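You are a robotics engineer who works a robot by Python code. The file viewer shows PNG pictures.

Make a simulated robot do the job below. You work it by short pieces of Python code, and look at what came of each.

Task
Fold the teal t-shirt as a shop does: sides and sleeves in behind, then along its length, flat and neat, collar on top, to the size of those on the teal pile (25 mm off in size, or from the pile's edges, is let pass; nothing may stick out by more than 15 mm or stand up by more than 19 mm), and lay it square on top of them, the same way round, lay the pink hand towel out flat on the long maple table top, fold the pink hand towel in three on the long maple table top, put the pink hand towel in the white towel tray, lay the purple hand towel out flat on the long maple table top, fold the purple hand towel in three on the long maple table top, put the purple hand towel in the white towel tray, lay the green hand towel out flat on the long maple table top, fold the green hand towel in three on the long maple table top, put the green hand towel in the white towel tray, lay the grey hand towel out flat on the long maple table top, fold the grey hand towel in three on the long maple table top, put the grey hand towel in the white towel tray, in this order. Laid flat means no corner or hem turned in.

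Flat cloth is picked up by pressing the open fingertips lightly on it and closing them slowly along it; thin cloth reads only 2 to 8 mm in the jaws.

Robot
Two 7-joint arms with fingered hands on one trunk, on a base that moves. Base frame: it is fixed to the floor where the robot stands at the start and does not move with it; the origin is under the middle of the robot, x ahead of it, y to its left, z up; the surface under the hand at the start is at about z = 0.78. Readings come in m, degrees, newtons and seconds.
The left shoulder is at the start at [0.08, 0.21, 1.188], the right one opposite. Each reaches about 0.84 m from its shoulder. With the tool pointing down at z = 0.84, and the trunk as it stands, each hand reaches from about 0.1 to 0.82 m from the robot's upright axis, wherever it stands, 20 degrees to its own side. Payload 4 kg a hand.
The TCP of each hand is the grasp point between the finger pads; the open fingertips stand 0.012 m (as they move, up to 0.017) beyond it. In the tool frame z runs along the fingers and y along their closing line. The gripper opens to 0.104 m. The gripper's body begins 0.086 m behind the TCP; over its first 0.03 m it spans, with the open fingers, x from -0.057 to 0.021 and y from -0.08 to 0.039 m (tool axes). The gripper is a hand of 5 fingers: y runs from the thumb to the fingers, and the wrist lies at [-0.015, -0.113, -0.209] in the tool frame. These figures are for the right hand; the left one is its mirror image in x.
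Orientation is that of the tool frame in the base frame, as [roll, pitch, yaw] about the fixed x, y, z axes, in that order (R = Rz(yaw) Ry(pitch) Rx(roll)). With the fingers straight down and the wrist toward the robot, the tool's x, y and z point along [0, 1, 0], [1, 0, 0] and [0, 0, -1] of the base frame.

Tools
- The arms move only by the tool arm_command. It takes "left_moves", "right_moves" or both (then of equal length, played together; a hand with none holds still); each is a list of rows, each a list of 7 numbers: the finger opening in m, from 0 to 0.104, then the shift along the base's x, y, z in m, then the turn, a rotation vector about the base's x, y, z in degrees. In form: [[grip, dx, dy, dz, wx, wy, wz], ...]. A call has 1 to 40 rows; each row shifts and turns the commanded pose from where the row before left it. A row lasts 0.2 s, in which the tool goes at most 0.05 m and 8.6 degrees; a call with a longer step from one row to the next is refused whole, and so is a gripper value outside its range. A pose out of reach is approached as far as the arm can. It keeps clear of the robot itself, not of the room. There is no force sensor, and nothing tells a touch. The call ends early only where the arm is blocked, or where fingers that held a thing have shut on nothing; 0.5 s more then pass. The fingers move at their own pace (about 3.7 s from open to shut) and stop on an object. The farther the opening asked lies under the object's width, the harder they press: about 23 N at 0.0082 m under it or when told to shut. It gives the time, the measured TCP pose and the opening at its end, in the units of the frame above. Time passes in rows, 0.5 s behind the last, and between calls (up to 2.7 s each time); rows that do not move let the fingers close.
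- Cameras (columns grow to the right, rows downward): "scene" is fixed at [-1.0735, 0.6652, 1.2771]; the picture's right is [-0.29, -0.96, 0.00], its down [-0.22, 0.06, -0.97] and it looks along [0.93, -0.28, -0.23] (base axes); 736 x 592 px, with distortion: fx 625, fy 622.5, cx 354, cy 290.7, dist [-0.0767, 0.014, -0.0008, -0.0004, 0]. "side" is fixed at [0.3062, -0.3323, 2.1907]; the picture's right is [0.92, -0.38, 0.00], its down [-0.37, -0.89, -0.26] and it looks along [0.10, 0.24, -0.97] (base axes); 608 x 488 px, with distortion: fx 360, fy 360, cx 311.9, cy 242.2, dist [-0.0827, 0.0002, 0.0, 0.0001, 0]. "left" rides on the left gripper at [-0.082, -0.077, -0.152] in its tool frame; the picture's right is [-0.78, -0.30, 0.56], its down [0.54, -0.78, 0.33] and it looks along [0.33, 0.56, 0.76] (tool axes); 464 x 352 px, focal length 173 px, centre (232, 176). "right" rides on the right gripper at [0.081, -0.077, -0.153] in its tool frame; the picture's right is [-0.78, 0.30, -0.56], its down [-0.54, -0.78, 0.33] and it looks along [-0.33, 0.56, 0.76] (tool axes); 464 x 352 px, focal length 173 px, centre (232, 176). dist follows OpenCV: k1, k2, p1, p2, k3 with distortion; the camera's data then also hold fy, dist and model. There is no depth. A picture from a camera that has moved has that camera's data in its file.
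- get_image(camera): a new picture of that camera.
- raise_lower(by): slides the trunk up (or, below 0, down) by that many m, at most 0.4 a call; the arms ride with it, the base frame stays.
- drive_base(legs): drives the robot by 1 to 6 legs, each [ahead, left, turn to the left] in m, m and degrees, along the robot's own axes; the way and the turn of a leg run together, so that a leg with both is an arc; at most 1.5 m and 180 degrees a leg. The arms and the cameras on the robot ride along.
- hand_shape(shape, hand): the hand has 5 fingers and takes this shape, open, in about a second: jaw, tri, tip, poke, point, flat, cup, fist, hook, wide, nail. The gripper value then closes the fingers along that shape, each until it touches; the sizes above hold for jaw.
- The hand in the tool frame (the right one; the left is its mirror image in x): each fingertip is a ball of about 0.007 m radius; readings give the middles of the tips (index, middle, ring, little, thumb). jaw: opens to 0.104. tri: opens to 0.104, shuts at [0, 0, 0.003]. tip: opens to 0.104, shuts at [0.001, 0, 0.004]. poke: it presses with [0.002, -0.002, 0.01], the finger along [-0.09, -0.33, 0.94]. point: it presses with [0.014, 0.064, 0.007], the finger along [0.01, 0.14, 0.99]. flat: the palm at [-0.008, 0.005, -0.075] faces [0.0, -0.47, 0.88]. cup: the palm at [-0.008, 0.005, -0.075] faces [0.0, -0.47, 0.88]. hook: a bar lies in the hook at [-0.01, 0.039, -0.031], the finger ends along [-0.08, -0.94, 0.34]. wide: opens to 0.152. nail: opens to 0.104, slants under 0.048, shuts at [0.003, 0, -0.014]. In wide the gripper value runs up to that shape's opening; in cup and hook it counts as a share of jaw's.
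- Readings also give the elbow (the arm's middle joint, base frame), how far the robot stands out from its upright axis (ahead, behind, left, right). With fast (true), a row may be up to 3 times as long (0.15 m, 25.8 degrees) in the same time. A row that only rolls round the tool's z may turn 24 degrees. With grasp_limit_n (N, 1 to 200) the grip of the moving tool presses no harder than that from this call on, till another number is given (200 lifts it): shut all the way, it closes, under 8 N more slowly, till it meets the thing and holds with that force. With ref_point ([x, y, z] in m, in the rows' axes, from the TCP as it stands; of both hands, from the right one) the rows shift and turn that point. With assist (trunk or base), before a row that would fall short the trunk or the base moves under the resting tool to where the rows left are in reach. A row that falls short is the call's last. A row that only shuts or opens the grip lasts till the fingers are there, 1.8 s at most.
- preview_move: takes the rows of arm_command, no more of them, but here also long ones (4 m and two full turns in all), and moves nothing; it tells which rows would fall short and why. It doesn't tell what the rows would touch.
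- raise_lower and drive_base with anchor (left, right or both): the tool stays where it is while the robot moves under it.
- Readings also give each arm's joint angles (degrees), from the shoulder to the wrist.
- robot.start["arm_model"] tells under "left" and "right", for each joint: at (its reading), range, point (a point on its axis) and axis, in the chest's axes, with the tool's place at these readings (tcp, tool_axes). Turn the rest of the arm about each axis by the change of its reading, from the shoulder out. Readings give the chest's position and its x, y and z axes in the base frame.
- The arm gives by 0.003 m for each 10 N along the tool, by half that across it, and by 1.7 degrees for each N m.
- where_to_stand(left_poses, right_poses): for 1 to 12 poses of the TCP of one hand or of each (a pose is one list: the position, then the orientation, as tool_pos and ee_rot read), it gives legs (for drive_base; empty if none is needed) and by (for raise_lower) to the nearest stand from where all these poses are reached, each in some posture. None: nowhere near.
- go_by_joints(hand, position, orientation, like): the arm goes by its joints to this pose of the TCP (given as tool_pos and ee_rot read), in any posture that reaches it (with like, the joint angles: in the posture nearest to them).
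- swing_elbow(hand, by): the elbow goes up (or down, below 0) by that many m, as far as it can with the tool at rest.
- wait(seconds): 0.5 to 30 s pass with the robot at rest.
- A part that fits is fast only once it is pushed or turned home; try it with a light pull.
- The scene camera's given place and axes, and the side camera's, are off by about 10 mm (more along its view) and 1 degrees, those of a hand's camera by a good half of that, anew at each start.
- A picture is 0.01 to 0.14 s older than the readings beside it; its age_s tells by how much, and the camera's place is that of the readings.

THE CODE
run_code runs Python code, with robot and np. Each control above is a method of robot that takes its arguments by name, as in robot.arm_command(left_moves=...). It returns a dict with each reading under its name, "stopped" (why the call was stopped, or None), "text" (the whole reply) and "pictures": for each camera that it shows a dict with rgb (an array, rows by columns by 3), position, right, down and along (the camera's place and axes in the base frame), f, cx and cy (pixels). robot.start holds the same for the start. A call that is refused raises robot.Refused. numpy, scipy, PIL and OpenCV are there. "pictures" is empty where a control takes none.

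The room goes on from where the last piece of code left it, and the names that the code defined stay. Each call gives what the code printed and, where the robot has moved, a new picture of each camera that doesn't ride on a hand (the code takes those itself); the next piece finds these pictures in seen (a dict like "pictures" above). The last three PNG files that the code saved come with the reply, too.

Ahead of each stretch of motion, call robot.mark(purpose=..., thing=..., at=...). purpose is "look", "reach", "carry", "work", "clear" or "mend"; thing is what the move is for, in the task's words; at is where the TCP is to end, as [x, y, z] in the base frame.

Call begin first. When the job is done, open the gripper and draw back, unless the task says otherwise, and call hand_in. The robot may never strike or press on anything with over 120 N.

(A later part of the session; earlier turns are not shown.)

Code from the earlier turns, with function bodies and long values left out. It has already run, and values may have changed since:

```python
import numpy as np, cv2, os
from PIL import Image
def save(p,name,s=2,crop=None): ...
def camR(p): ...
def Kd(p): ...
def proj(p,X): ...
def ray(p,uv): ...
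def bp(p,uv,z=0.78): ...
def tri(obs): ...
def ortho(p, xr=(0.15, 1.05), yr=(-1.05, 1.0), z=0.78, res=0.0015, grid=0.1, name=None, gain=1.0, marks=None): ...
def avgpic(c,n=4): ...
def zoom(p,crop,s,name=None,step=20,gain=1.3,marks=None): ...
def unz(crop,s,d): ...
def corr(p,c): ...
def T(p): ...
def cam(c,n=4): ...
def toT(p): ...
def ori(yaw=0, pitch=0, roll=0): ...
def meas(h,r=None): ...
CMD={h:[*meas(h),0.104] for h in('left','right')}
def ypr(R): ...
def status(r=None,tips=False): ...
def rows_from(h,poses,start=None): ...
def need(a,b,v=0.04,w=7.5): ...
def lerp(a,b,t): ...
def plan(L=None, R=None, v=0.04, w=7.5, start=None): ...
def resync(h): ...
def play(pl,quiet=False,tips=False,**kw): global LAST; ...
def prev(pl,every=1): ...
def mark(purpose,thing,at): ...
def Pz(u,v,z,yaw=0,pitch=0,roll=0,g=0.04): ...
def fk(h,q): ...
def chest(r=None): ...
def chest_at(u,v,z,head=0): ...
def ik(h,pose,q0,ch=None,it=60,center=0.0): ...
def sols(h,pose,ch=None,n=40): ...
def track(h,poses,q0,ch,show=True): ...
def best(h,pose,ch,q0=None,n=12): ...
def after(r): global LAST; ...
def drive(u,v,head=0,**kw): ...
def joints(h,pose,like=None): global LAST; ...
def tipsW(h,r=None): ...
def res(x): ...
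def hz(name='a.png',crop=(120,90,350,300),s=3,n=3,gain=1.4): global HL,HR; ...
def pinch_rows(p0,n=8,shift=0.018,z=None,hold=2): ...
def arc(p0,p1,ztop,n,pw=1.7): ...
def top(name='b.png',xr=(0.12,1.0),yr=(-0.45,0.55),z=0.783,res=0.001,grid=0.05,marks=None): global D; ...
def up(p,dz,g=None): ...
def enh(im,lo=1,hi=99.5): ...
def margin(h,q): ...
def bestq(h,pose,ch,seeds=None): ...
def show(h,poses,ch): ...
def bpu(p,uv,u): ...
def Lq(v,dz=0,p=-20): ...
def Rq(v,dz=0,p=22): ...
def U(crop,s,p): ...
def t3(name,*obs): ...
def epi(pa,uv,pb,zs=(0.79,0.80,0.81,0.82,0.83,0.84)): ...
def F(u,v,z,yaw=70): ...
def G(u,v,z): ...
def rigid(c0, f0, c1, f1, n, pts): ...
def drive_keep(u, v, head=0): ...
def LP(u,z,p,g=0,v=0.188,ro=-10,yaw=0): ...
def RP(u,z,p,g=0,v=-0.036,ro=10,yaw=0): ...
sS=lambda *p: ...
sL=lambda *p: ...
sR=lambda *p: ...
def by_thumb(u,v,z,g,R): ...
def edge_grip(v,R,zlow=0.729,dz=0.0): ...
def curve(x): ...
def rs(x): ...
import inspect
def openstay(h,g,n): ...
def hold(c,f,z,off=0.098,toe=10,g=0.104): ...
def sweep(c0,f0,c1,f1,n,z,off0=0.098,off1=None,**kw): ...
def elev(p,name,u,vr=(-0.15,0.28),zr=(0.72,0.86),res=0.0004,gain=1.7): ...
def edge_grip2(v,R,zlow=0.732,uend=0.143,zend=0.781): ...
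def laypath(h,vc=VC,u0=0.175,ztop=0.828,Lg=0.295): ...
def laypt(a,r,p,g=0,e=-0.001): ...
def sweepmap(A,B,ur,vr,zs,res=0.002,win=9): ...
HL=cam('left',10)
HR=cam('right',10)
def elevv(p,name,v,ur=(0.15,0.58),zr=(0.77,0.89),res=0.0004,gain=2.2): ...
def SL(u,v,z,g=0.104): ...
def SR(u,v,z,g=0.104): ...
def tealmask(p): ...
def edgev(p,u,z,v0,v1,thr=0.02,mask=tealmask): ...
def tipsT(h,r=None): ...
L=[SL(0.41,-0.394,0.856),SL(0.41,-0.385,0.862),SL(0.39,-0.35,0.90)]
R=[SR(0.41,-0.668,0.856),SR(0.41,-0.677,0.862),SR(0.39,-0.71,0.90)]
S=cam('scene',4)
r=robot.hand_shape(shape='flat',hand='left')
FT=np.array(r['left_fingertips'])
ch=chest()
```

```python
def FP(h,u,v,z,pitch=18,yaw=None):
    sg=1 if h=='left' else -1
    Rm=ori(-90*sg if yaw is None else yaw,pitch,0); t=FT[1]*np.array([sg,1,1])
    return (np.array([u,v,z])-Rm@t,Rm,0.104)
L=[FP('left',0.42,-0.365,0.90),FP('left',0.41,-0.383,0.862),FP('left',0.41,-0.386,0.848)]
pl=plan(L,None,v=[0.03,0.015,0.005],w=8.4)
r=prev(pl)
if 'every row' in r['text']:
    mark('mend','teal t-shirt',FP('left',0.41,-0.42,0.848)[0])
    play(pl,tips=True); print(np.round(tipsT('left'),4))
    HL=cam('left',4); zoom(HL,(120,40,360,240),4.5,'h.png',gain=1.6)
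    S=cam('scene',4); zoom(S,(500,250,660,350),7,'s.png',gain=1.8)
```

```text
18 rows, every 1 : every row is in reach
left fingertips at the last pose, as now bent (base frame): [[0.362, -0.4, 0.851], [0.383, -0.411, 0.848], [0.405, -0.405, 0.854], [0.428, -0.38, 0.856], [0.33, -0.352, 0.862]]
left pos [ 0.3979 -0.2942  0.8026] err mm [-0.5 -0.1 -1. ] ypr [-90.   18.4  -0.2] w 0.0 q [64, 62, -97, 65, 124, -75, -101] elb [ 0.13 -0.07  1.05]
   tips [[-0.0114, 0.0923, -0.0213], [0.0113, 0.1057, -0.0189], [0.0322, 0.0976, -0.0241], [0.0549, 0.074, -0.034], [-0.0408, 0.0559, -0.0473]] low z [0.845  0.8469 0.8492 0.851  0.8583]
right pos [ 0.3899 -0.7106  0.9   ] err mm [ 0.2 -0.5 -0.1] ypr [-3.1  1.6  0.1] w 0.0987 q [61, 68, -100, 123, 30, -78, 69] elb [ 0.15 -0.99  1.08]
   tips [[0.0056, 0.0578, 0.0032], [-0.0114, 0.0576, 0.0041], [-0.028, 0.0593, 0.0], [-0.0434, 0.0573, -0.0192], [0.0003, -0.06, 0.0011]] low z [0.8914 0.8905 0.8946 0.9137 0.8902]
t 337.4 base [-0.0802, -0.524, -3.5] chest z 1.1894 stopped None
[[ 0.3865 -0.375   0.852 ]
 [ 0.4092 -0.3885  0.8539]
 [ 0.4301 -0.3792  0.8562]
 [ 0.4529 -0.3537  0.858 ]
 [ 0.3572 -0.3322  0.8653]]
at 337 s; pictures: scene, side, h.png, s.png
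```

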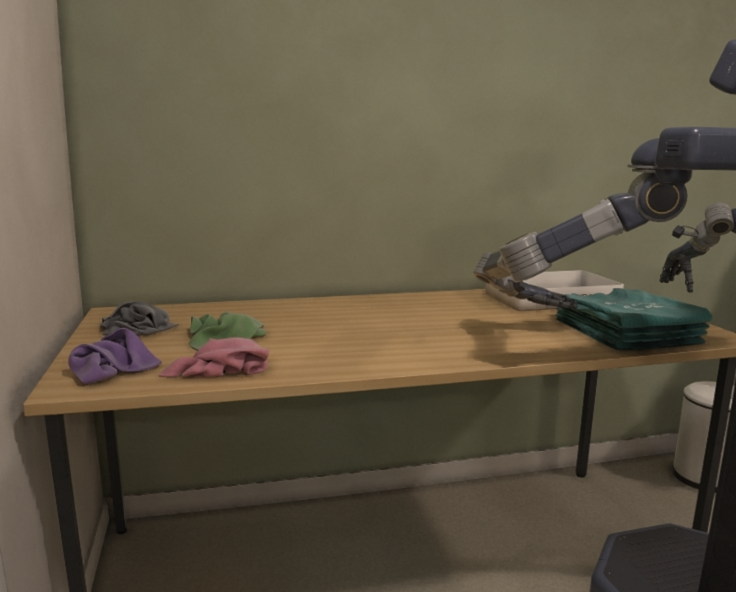

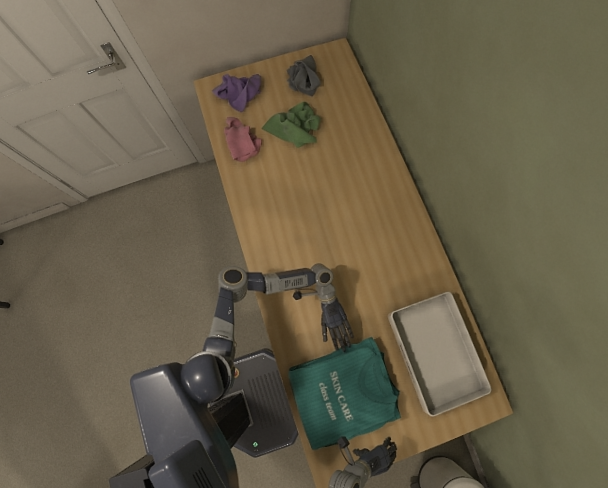

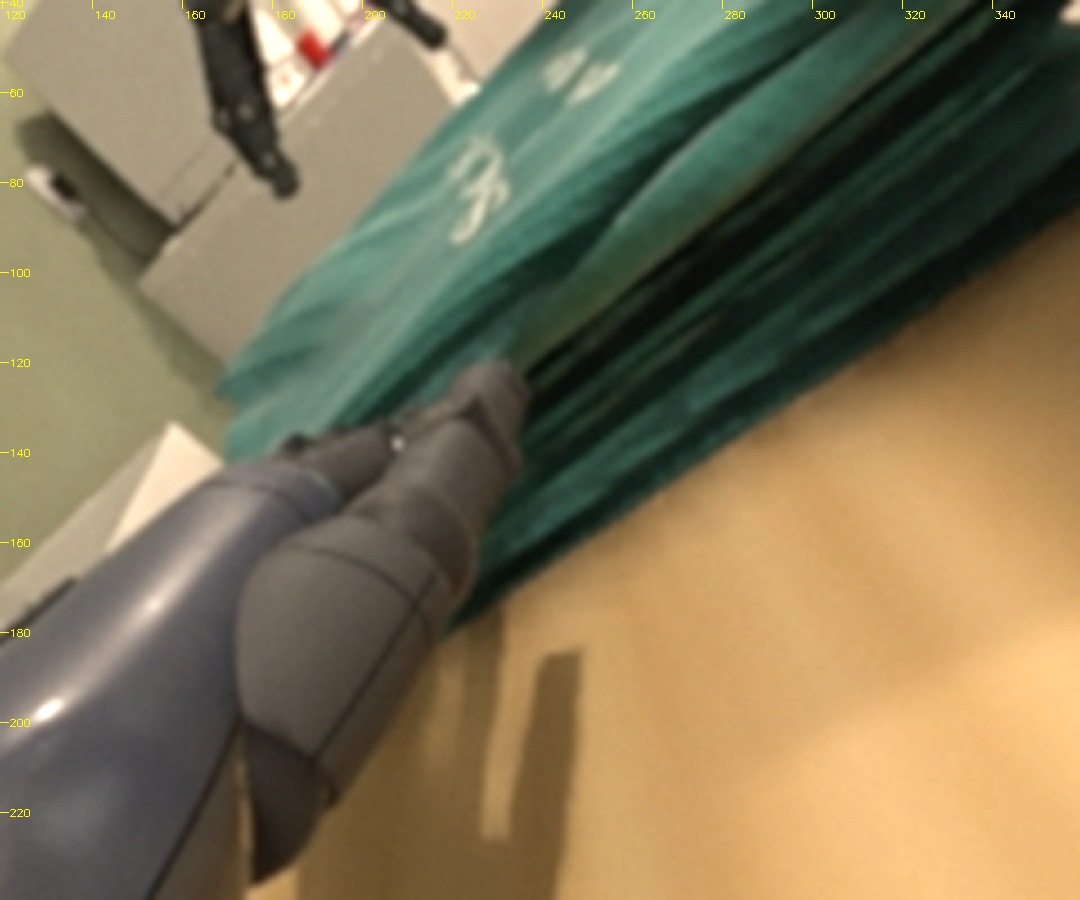

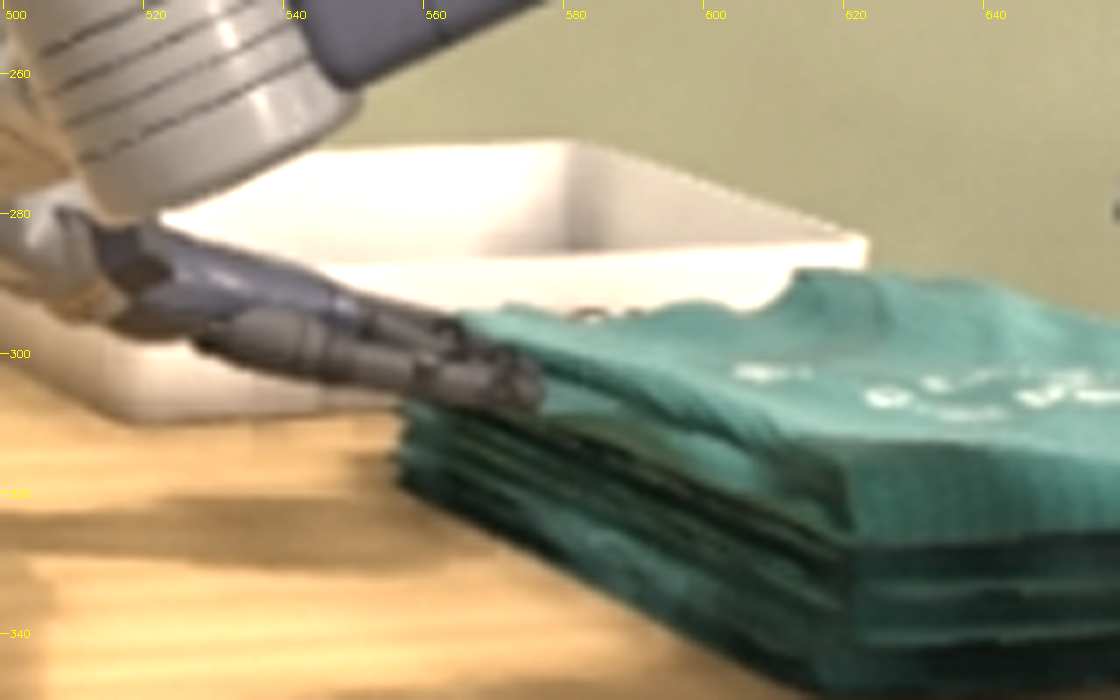

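```python
HL=cam('left',10); print(toT(HL)['position'])
Image.fromarray(np.vstack([elevv(HL,None,-0.385,ur=(0.17,0.50),res=0.0003,gain=2.6),elevv(HL,None,-0.402,ur=(0.17,0.50),res=0.0003,gain=2.6)])).save('a.png')
```

```text
[ 0.32313691 -0.17686799  0.92361687]
at 337 s; pictures: a.png
```

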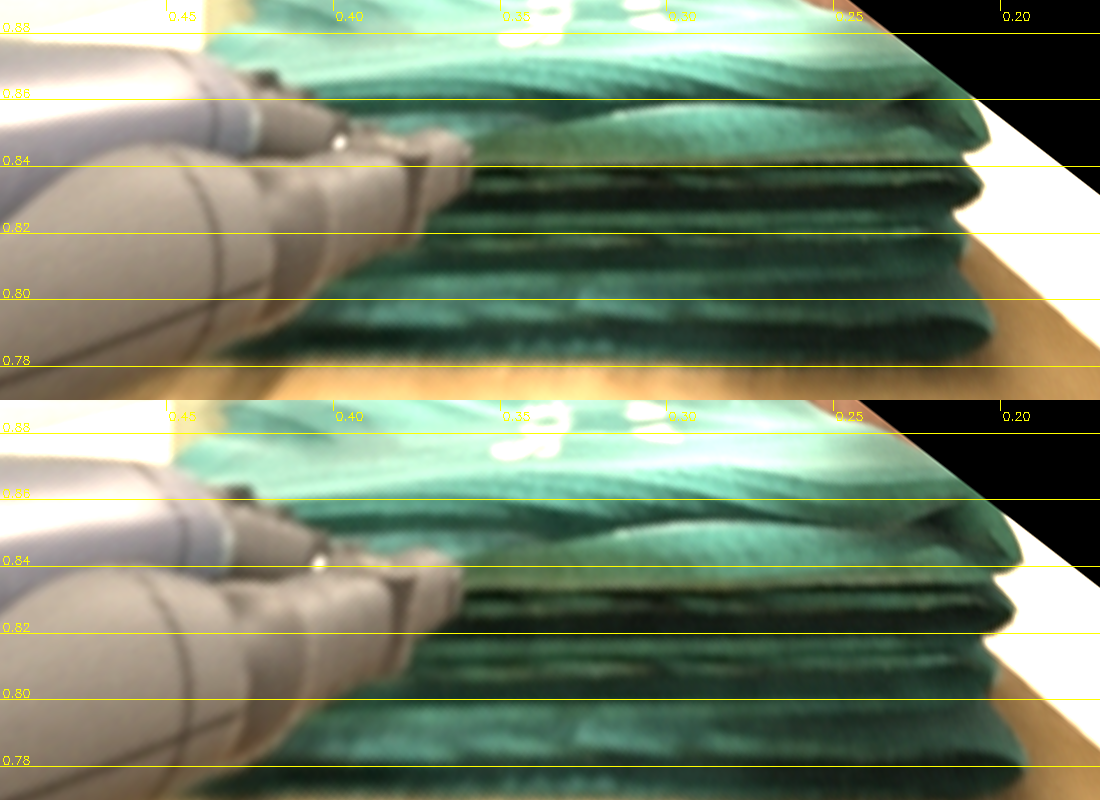

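```python
def rel(h,du=0,dv=0,dz=0,g=None,base=None):
    p,R,g0=base or CMD[h]; return (np.array(p)+[du,dv,dz],R,g0 if g is None else g)
L=[rel('left',0,0,-0.004),rel('left',0,-0.002,-0.004),rel('left',0,-0.036,-0.004)]
play(plan(L,None,v=[0.004,0.002,0.004]),tips=True); print(np.round(tipsT('left'),4))
HL=cam('left',4); zoom(HL,(120,40,360,240),4.5,'h.png',gain=1.8)
S=cam('scene',4); zoom(S,(520,250,680,350),7,'s.png',gain=1.8)
top('t.png',(0.14,0.64),(-0.76,-0.3),0.845,0.0006)
```

```text
left pos [ 0.3984 -0.3304  0.7991] err mm [-0.  -0.4 -0.5] ypr [-90.   18.5  -0.2] w 0.0 q [62, 60, -98, 68, 123, -71, -98] elb [ 0.13 -0.08  1.04]
   tips [[-0.0121, 0.0964, -0.025], [0.0098, 0.108, -0.0201], [0.0322, 0.0976, -0.0241], [0.0536, 0.0731, -0.033], [-0.0408, 0.0559, -0.0473]] low z [0.8464 0.8454 0.8458 0.8464 0.8548]
right pos [ 0.39   -0.7106  0.9   ] err mm [ 0.3 -0.5 -0.1] ypr [-3.1  1.6  0.1] w 0.0987 q [61, 68, -100, 123, 30, -78, 69] elb [ 0.15 -0.99  1.08]
   tips [[0.0056, 0.0578, 0.0032], [-0.0114, 0.0576, 0.0041], [-0.028, 0.0593, 0.0], [-0.0434, 0.0573, -0.0192], [0.0003, -0.06, 0.0011]] low z [0.8914 0.8905 0.8946 0.9137 0.8902]
t 340.0 base [-0.0802, -0.524, -3.5] chest z 1.1898 stopped None
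[[ 0.3863 -0.4139  0.8534]
 [ 0.4082 -0.4265  0.8524]
 [ 0.4306 -0.4154  0.8528]
 [ 0.4521 -0.3893  0.8534]
 [ 0.3577 -0.3684  0.8618]]
at 340 s; pictures: scene, side, h.png, s.png, t.png
```

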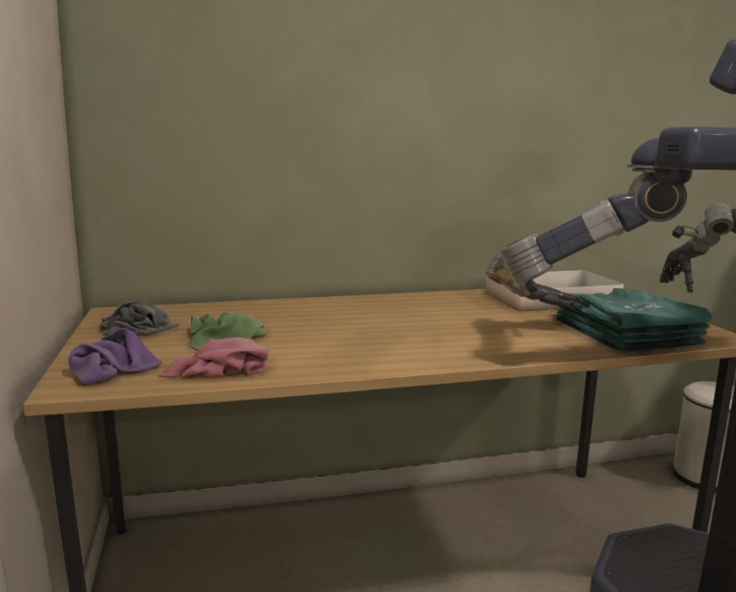

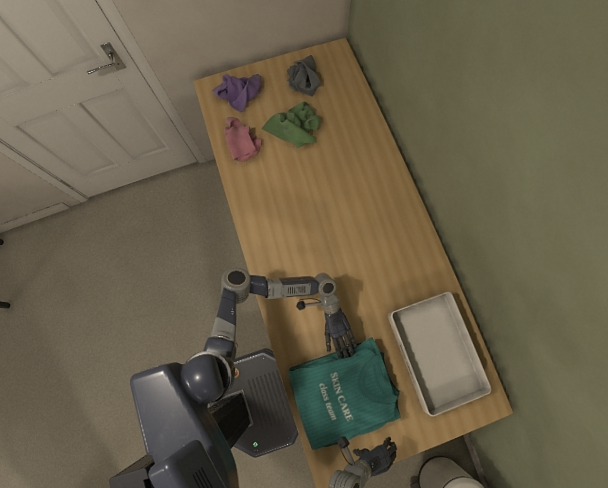

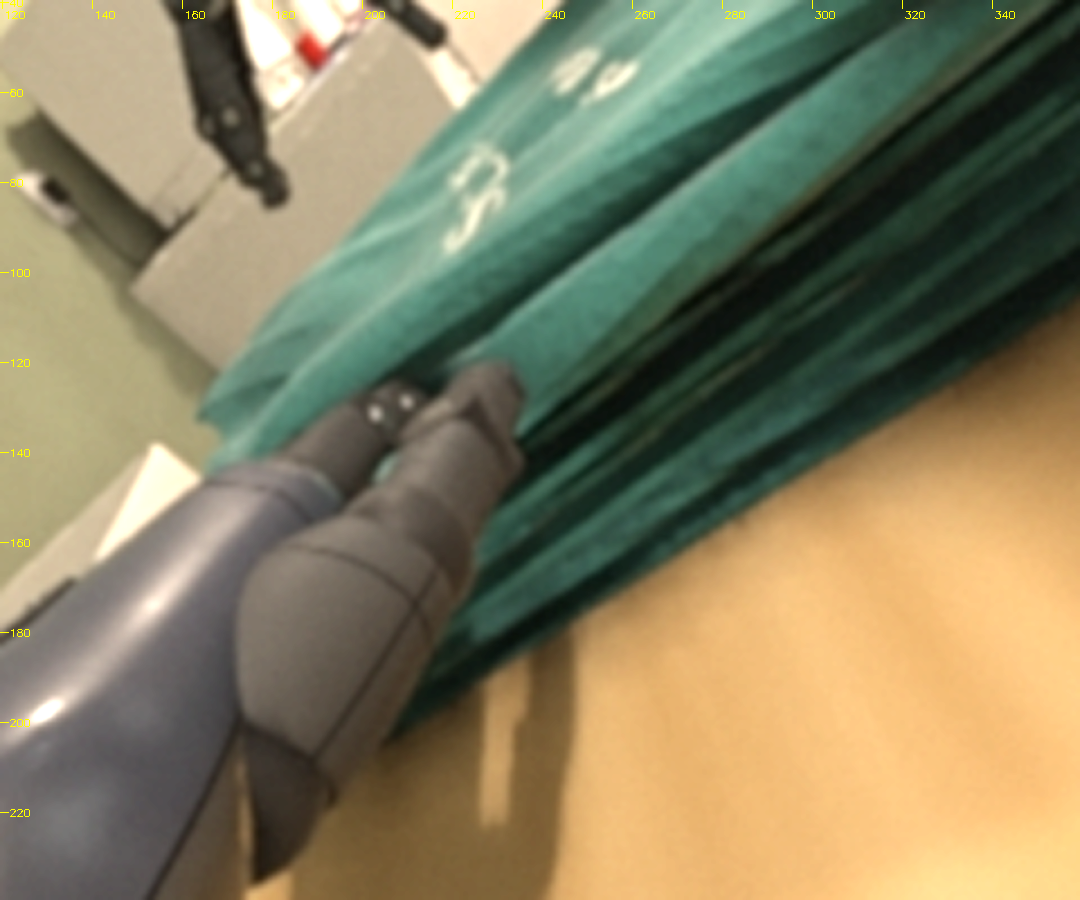

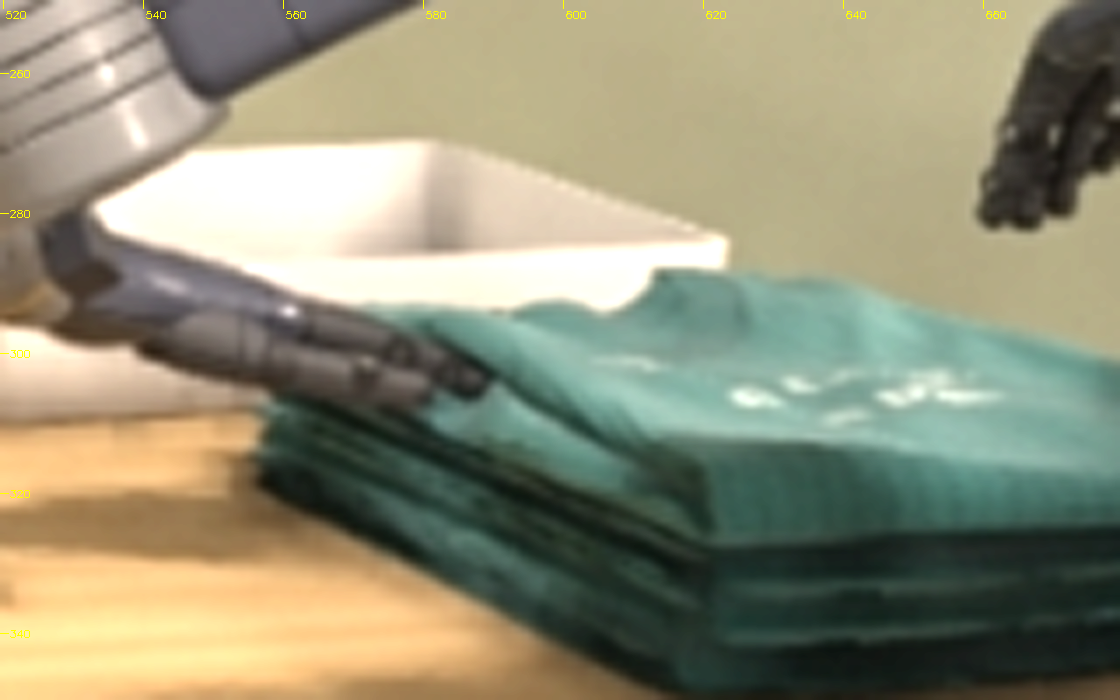

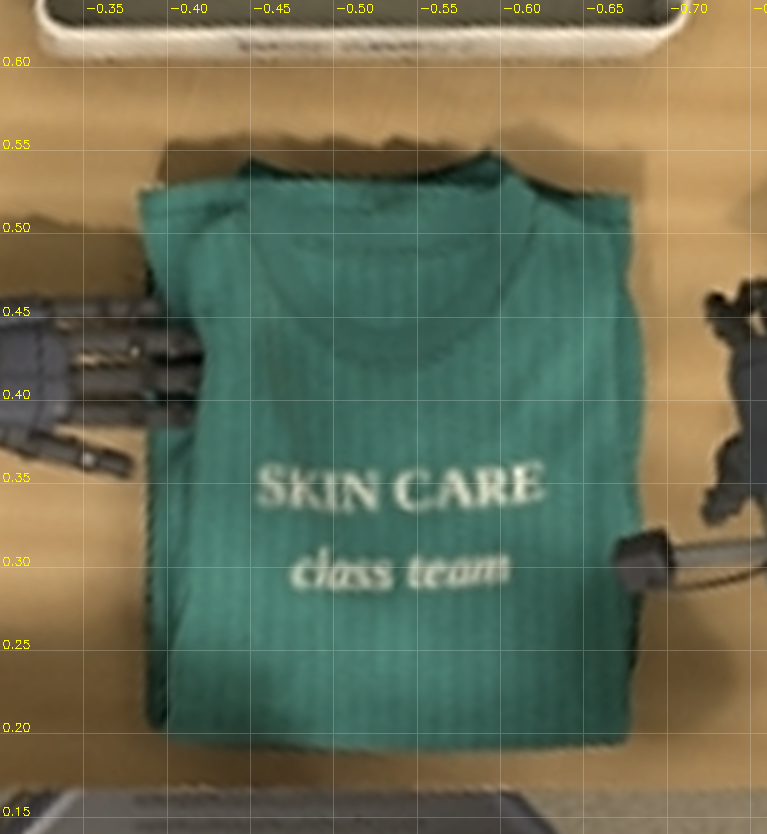

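```python
L=[rel('left',0,0,0.016),rel('left',0,0.05,0.02),rel('left',0.04,0.075,0.018)]
play(plan(L,None,v=[0.005,0.008,0.02]),tips=True); print(np.round(tipsT('left'),4))
HL=cam('left',4); zoom(HL,(120,0,400,240),4,'h.png',gain=1.8)
S=cam('scene',4); zoom(S,(520,250,680,350),7,'s.png',gain=1.8)
top('t.png',(0.14,0.64),(-0.76,-0.3),0.845,0.0006)
```

```text
left pos [ 0.4391 -0.2549  0.8168] err mm [ 0.7  0.1 -0.8] ypr [-90.   18.5  -0.2] w 0.0 q [57, 65, -92, 50, 128, -83, -106] elb [ 0.16 -0.08  1.06]
   tips [[-0.0126, 0.0963, -0.025], [0.0106, 0.1062, -0.0189], [0.0322, 0.0976, -0.0241], [0.0536, 0.0734, -0.0327], [-0.0408, 0.0559, -0.0473]] low z [0.8641 0.8614 0.8635 0.8639 0.8725]
right pos [ 0.3901 -0.7105  0.8999] err mm [ 0.4 -0.4 -0.2] ypr [-3.2  1.6  0.1] w 0.0987 q [61, 68, -100, 123, 30, -78, 69] elb [ 0.15 -0.99  1.08]
   tips [[0.0056, 0.0578, 0.0032], [-0.0114, 0.0576, 0.0041], [-0.028, 0.0593, 0.0], [-0.0434, 0.0573, -0.0192], [0.0003, -0.06, 0.0011]] low z [0.8913 0.8904 0.8945 0.9136 0.8901]
t 343.4 base [-0.0802, -0.524, -3.5] chest z 1.1889 stopped None
[[ 0.4265 -0.3383  0.8711]
 [ 0.4497 -0.3496  0.8684]
 [ 0.4713 -0.3398  0.8705]
 [ 0.4928 -0.3142  0.8709]
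 [ 0.3984 -0.2928  0.8795]]
at 343 s; pictures: scene, side, h.png, s.png, t.png
```

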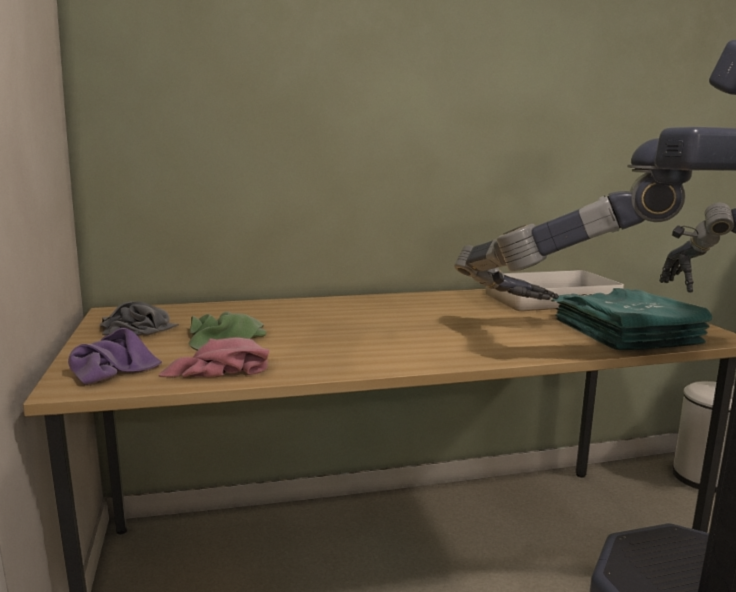

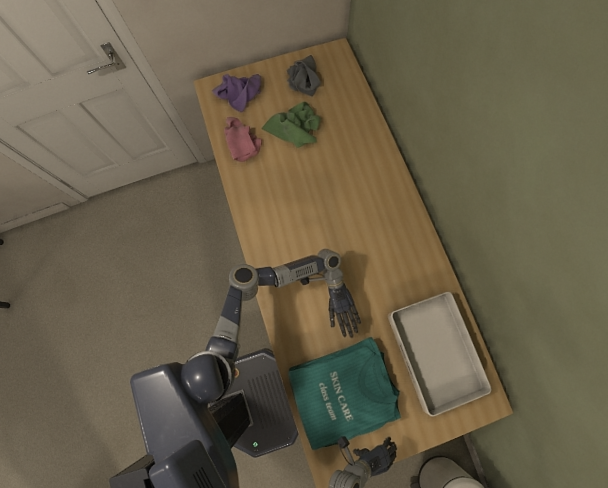

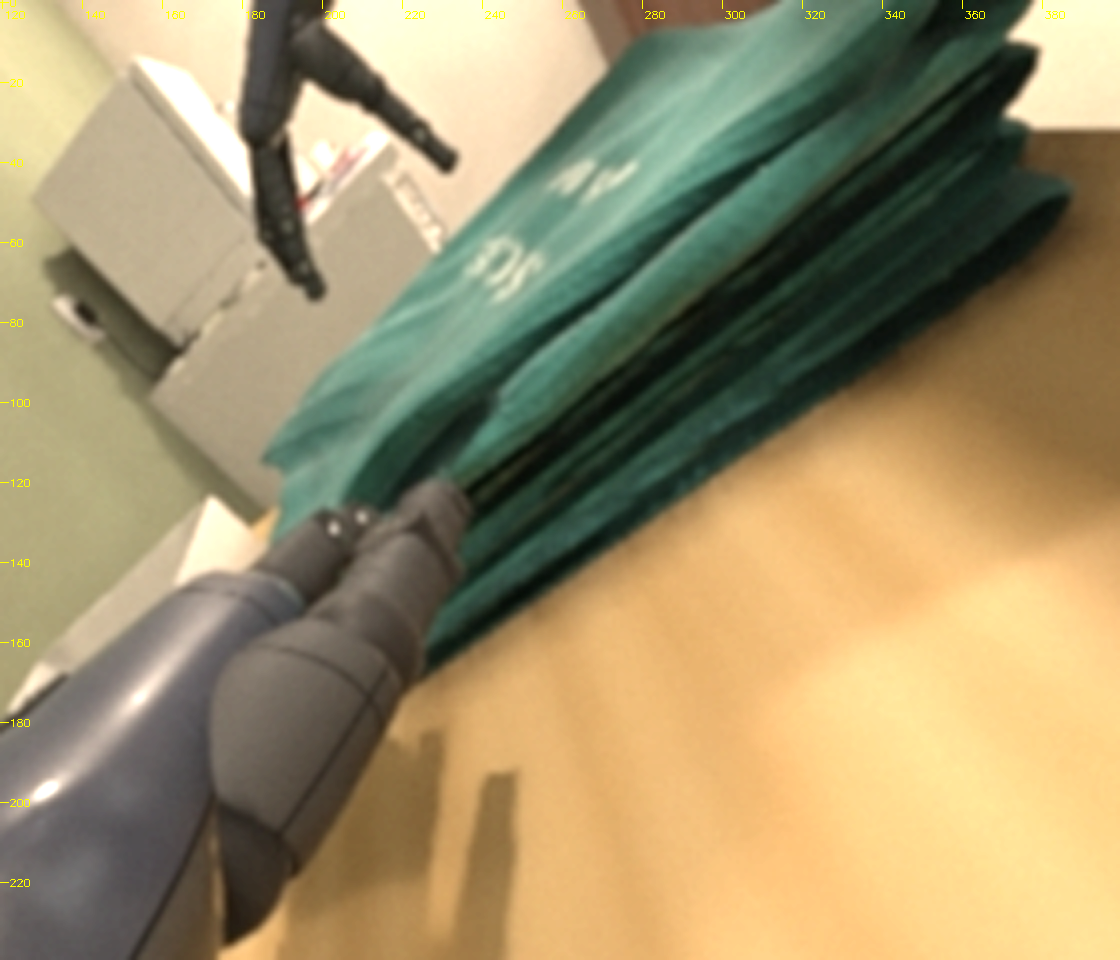

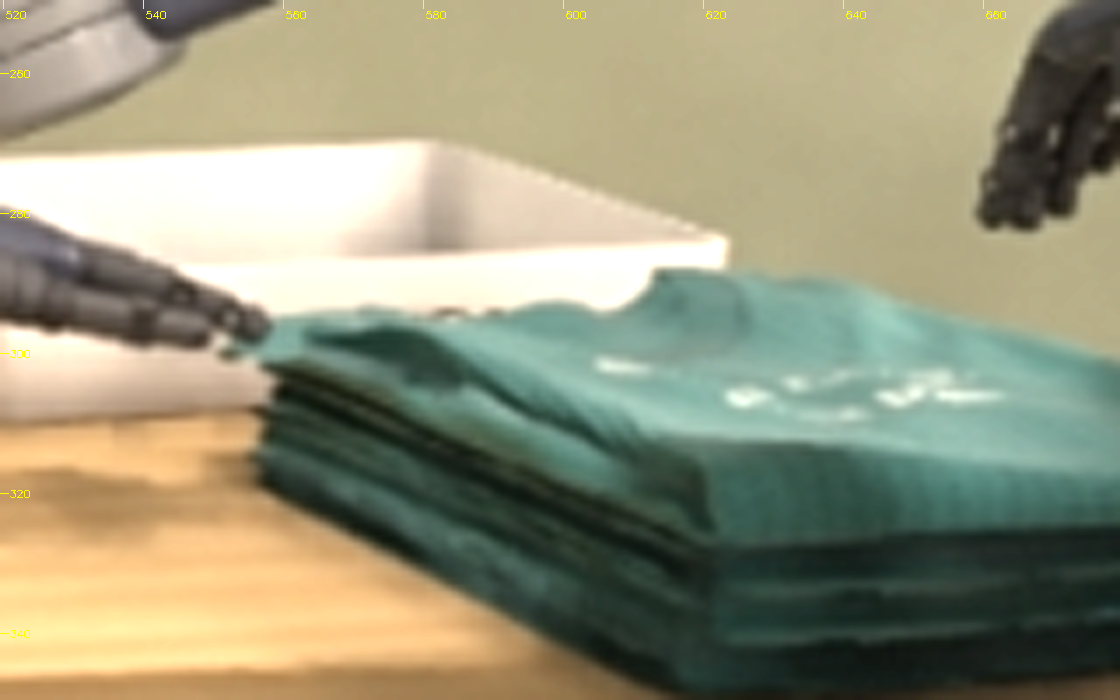

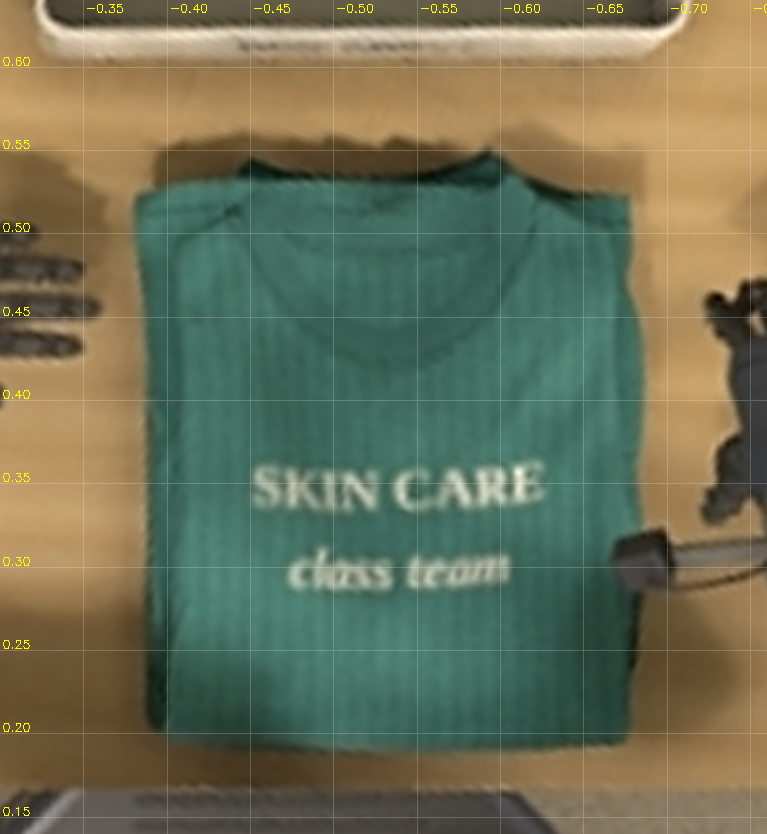

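```python
FT[1]=[0.0106,0.1062,-0.0189]
u=0.492
L=[FP('left',u,-0.385,0.864),FP('left',u,-0.391,0.8505),FP('left',u,-0.393,0.8505),FP('left',u,-0.429,0.8505)]
pl=plan(L,None,v=[0.02,0.005,0.002,0.004])
r=prev(pl)
if 'every row' in r['text']:
    play(pl,tips=True); print(np.round(tipsT('left'),4))
    top('t0.png',(0.14,0.64),(-0.76,-0.3),0.845,0.0006)
    L=[rel('left',0,0,0.012),rel('left',0,0.05,0.015),rel('left',-0.02,0.09,0.03)]
    play(plan(L,None,v=[0.005,0.008,0.02]))
    S=cam('scene',4); zoom(S,(520,250,680,350),7,'s.png',gain=1.8)
    top('t.png',(0.14,0.64),(-0.76,-0.3),0.845,0.0006)
```

```text
16 rows, every 1 : every row is in reach
left fingertips at the last pose, as now bent (base frame): [[0.442, -0.447, 0.853], [0.464, -0.459, 0.85], [0.486, -0.451, 0.852], [0.509, -0.427, 0.853], [0.416, -0.4, 0.861]]
left pos [ 0.4816 -0.3346  0.7987] err mm [ 0.2 -0.7 -1. ] ypr [-90.   18.5  -0.2] w 0.0 q [43, 63, -91, 44, 129, -76, -104] elb [ 0.21 -0.12  1.06]
   tips [[-0.0126, 0.0963, -0.025], [0.0097, 0.106, -0.0193], [0.0322, 0.0976, -0.0241], [0.0538, 0.0731, -0.0329], [-0.0408, 0.0559, -0.0473]] low z [0.846  0.8436 0.8454 0.8459 0.8544]
right pos [ 0.3901 -0.7107  0.8999] err mm [ 0.3 -0.6 -0.2] ypr [-3.1  1.6  0.1] w 0.0987 q [61, 68, -100, 123, 30, -78, 69] elb [ 0.15 -0.99  1.08]
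   tips [[0.0056, 0.0578, 0.0032], [-0.0114, 0.0576, 0.0041], [-0.028, 0.0593, 0.0], [-0.0434, 0.0573, -0.0192], [0.0003, -0.06, 0.0011]] low z [0.8913 0.8904 0.8945 0.9136 0.8901]
t 346.9 base [-0.0802, -0.524, -3.5] chest z 1.1896 stopped None
[[ 0.4691 -0.4179  0.853 ]
 [ 0.4913 -0.429   0.8506]
 [ 0.5139 -0.4195  0.8524]
 [ 0.5355 -0.3935  0.8529]
 [ 0.441  -0.3725  0.8614]]
left pos [ 0.462  -0.2445  0.8289] err mm [ 0.6 -0.7 -0.8] ypr [-90.   18.4  -0.2] w 0.0 q [52, 67, -89, 42, 128, -87, -108] elb [ 0.19 -0.09  1.07]
right pos [ 0.3901 -0.7105  0.8999] err mm [ 0.4 -0.4 -0.2] ypr [-3.1  1.6  0.1] w 0.0987 q [61, 68, -101, 123, 30, -78, 69] elb [ 0.15 -0.99  1.08]
t 350.1 base [-0.0802, -0.524, -3.5] chest z 1.1902 stopped None
at 350 s; pictures: scene, side, t0.png, s.png, t.png
```

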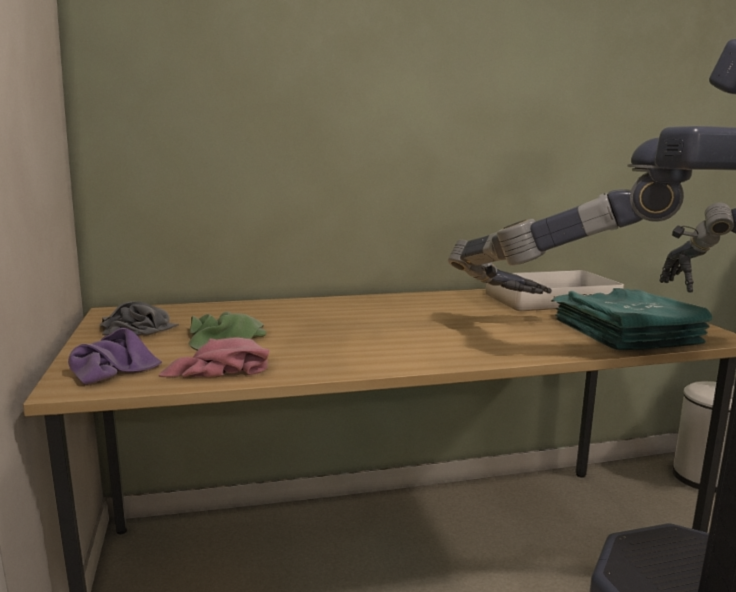

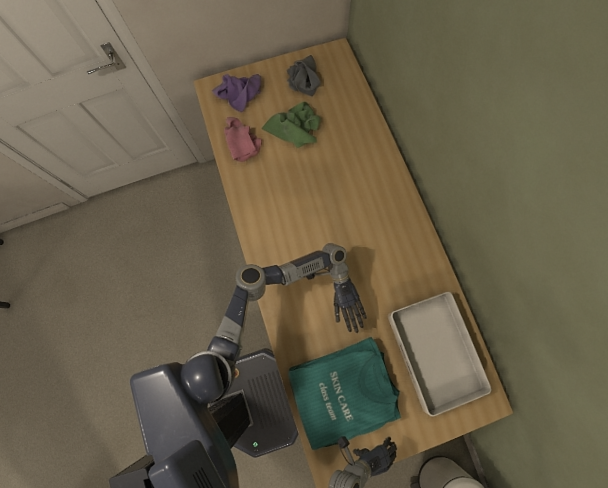

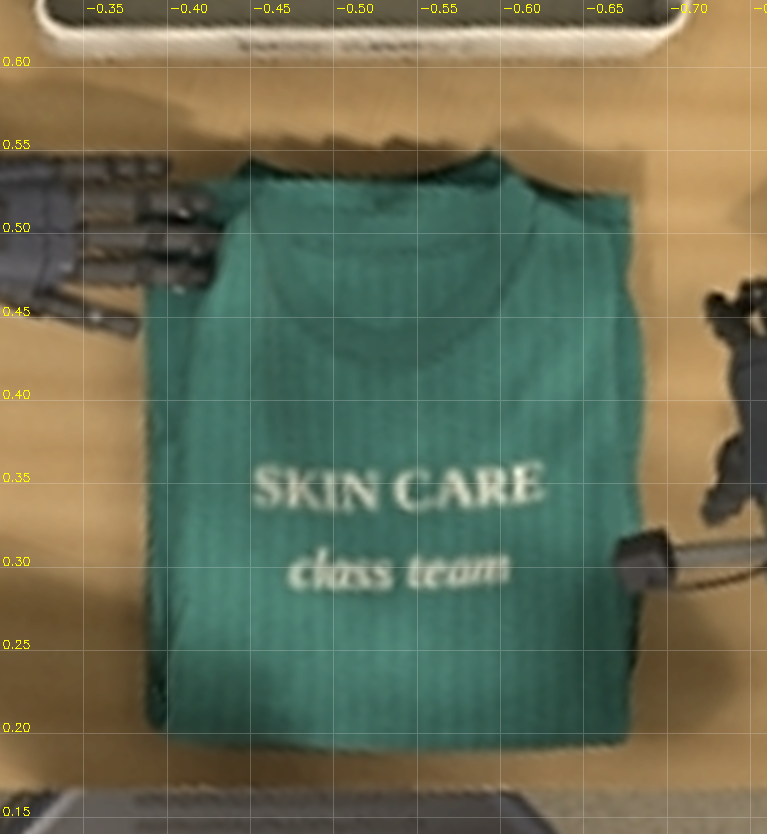

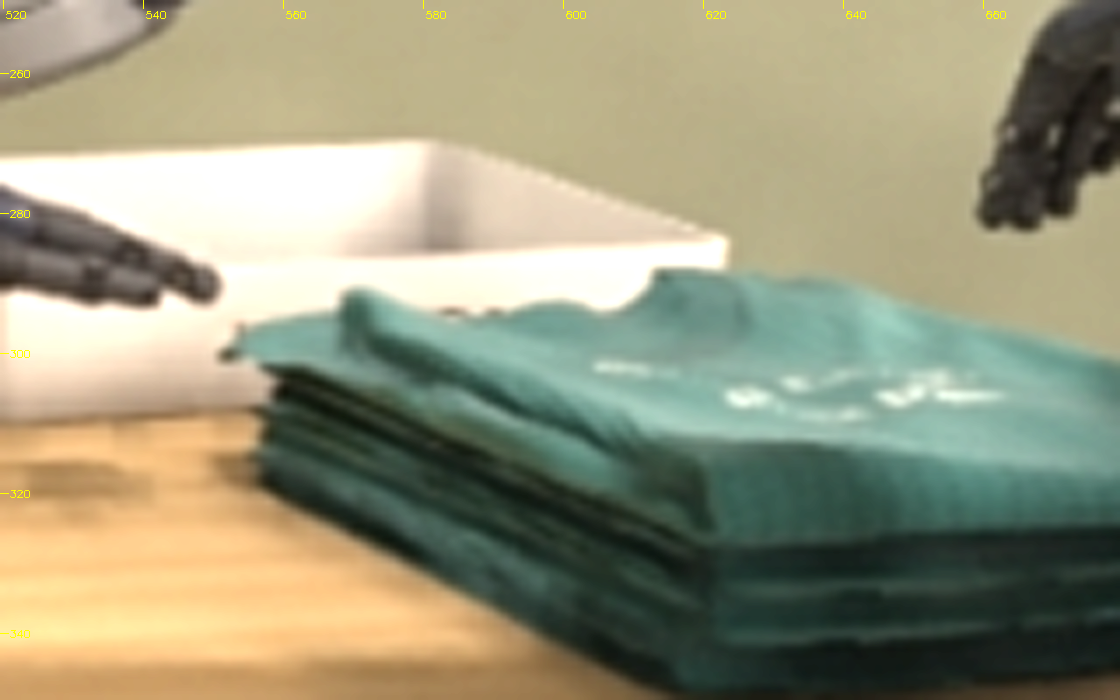

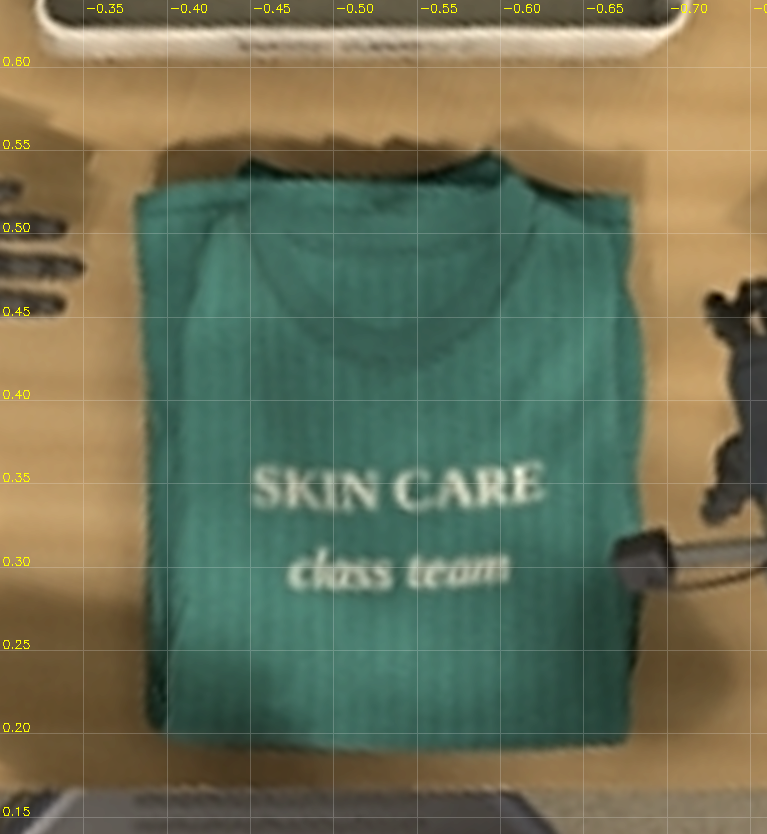

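```python
HL=cam('left',8); HR=cam('right',8)
zoom(HL,(160,40,300,170),7,'h.png',gain=2.0)
a=ortho(toT(HR),(0.36,0.58),(-0.56,-0.35),z=0.85,res=0.0004,grid=0.05,gain=1.9)
D=cam('side',12)
b=ortho(toT(D),(0.36,0.58),(-0.56,-0.35),z=0.85,res=0.0004,grid=0.05,gain=1.9)
Image.fromarray(np.hstack([a,b])).save('o.png')
zoom(HR,(0,0,160,140),6,'r.png',gain=2.0);
```

```text
at 350 s; pictures: h.png, o.png, r.png
```

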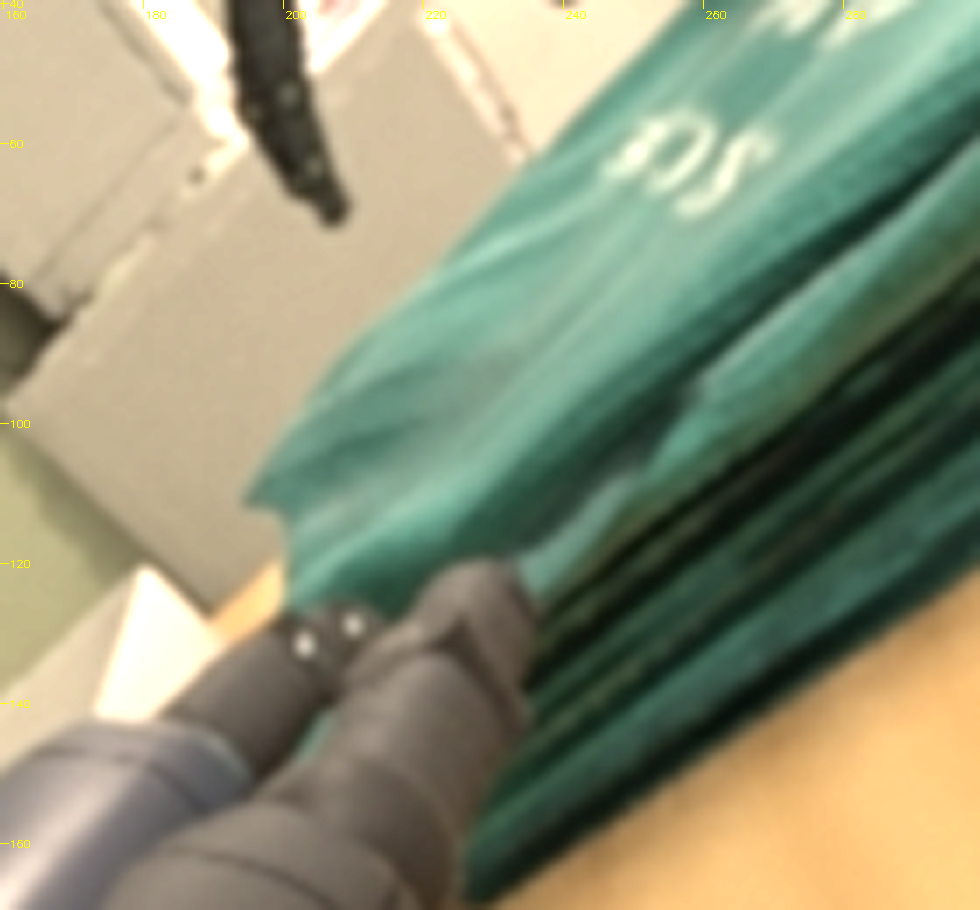

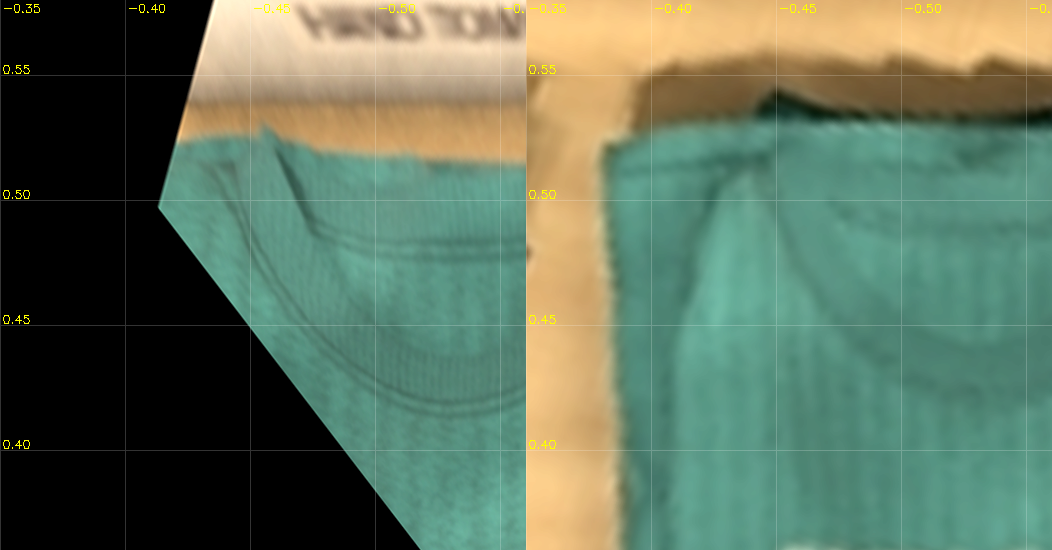

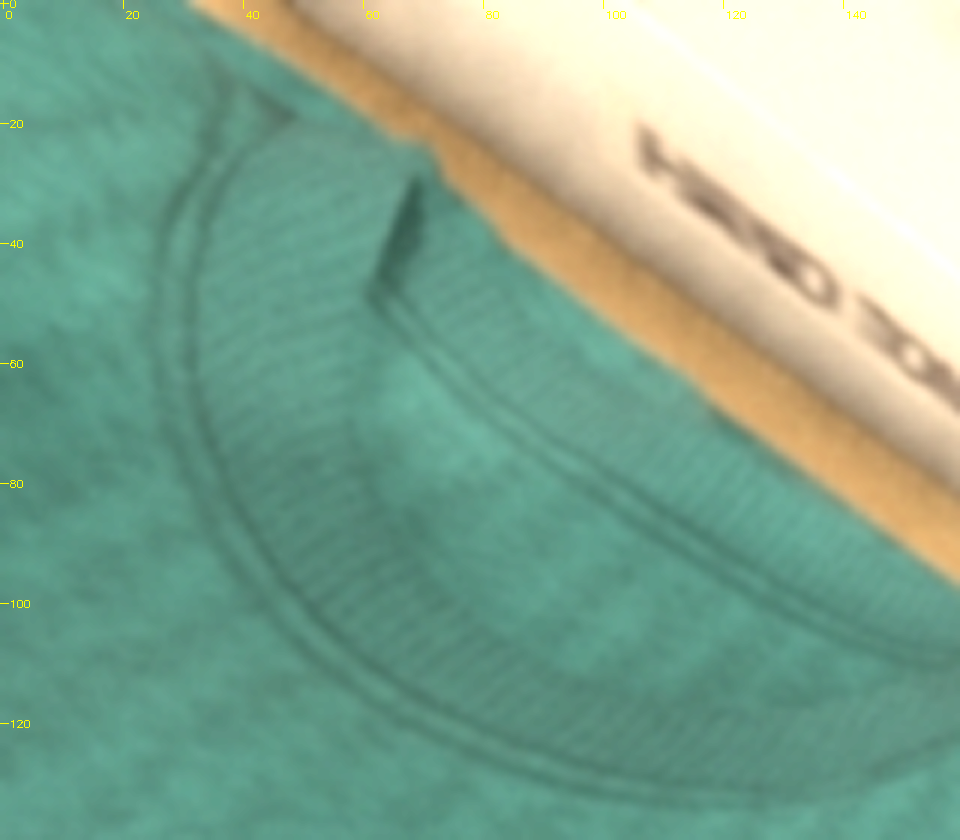

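```python
S=cam('scene',8)
print(bpu(S,(570+1.5,291-1.2),0.51),bpu(S,(569+1.5,299-1.2),0.505))
zoom(S,(545,280,625,330),12,'s.png',gain=2.2,step=10)
ch=chest()
for yaw in (50,68):
    p=Pz(0.487,-0.432,0.856,yaw,1.5,0,0.045)
    m,q,pts=bestq('right',p,ch); print(yaw,round(m),np.round(q).astype(int),np.round(pts[3],2))
Image.fromarray(np.vstack([elevv(HL,None,-0.385,ur=(0.22,0.55),res=0.0003,gain=2.4),elevv(HL,None,-0.415,ur=(0.22,0.55),res=0.0003,gain=2.4)])).save('a.png')
```

```text
[[ 0.51       -0.43613953  0.86277366]] [[ 0.505      -0.43185826  0.83952563]]
50 59 [  8  59 -74  72  49 -56  10] [ 0.28 -0.8   1.03]
68 60 [  8  61 -72  65  69 -55 -19] [ 0.29 -0.79  1.04]
at 350 s; pictures: s.png, a.png
```

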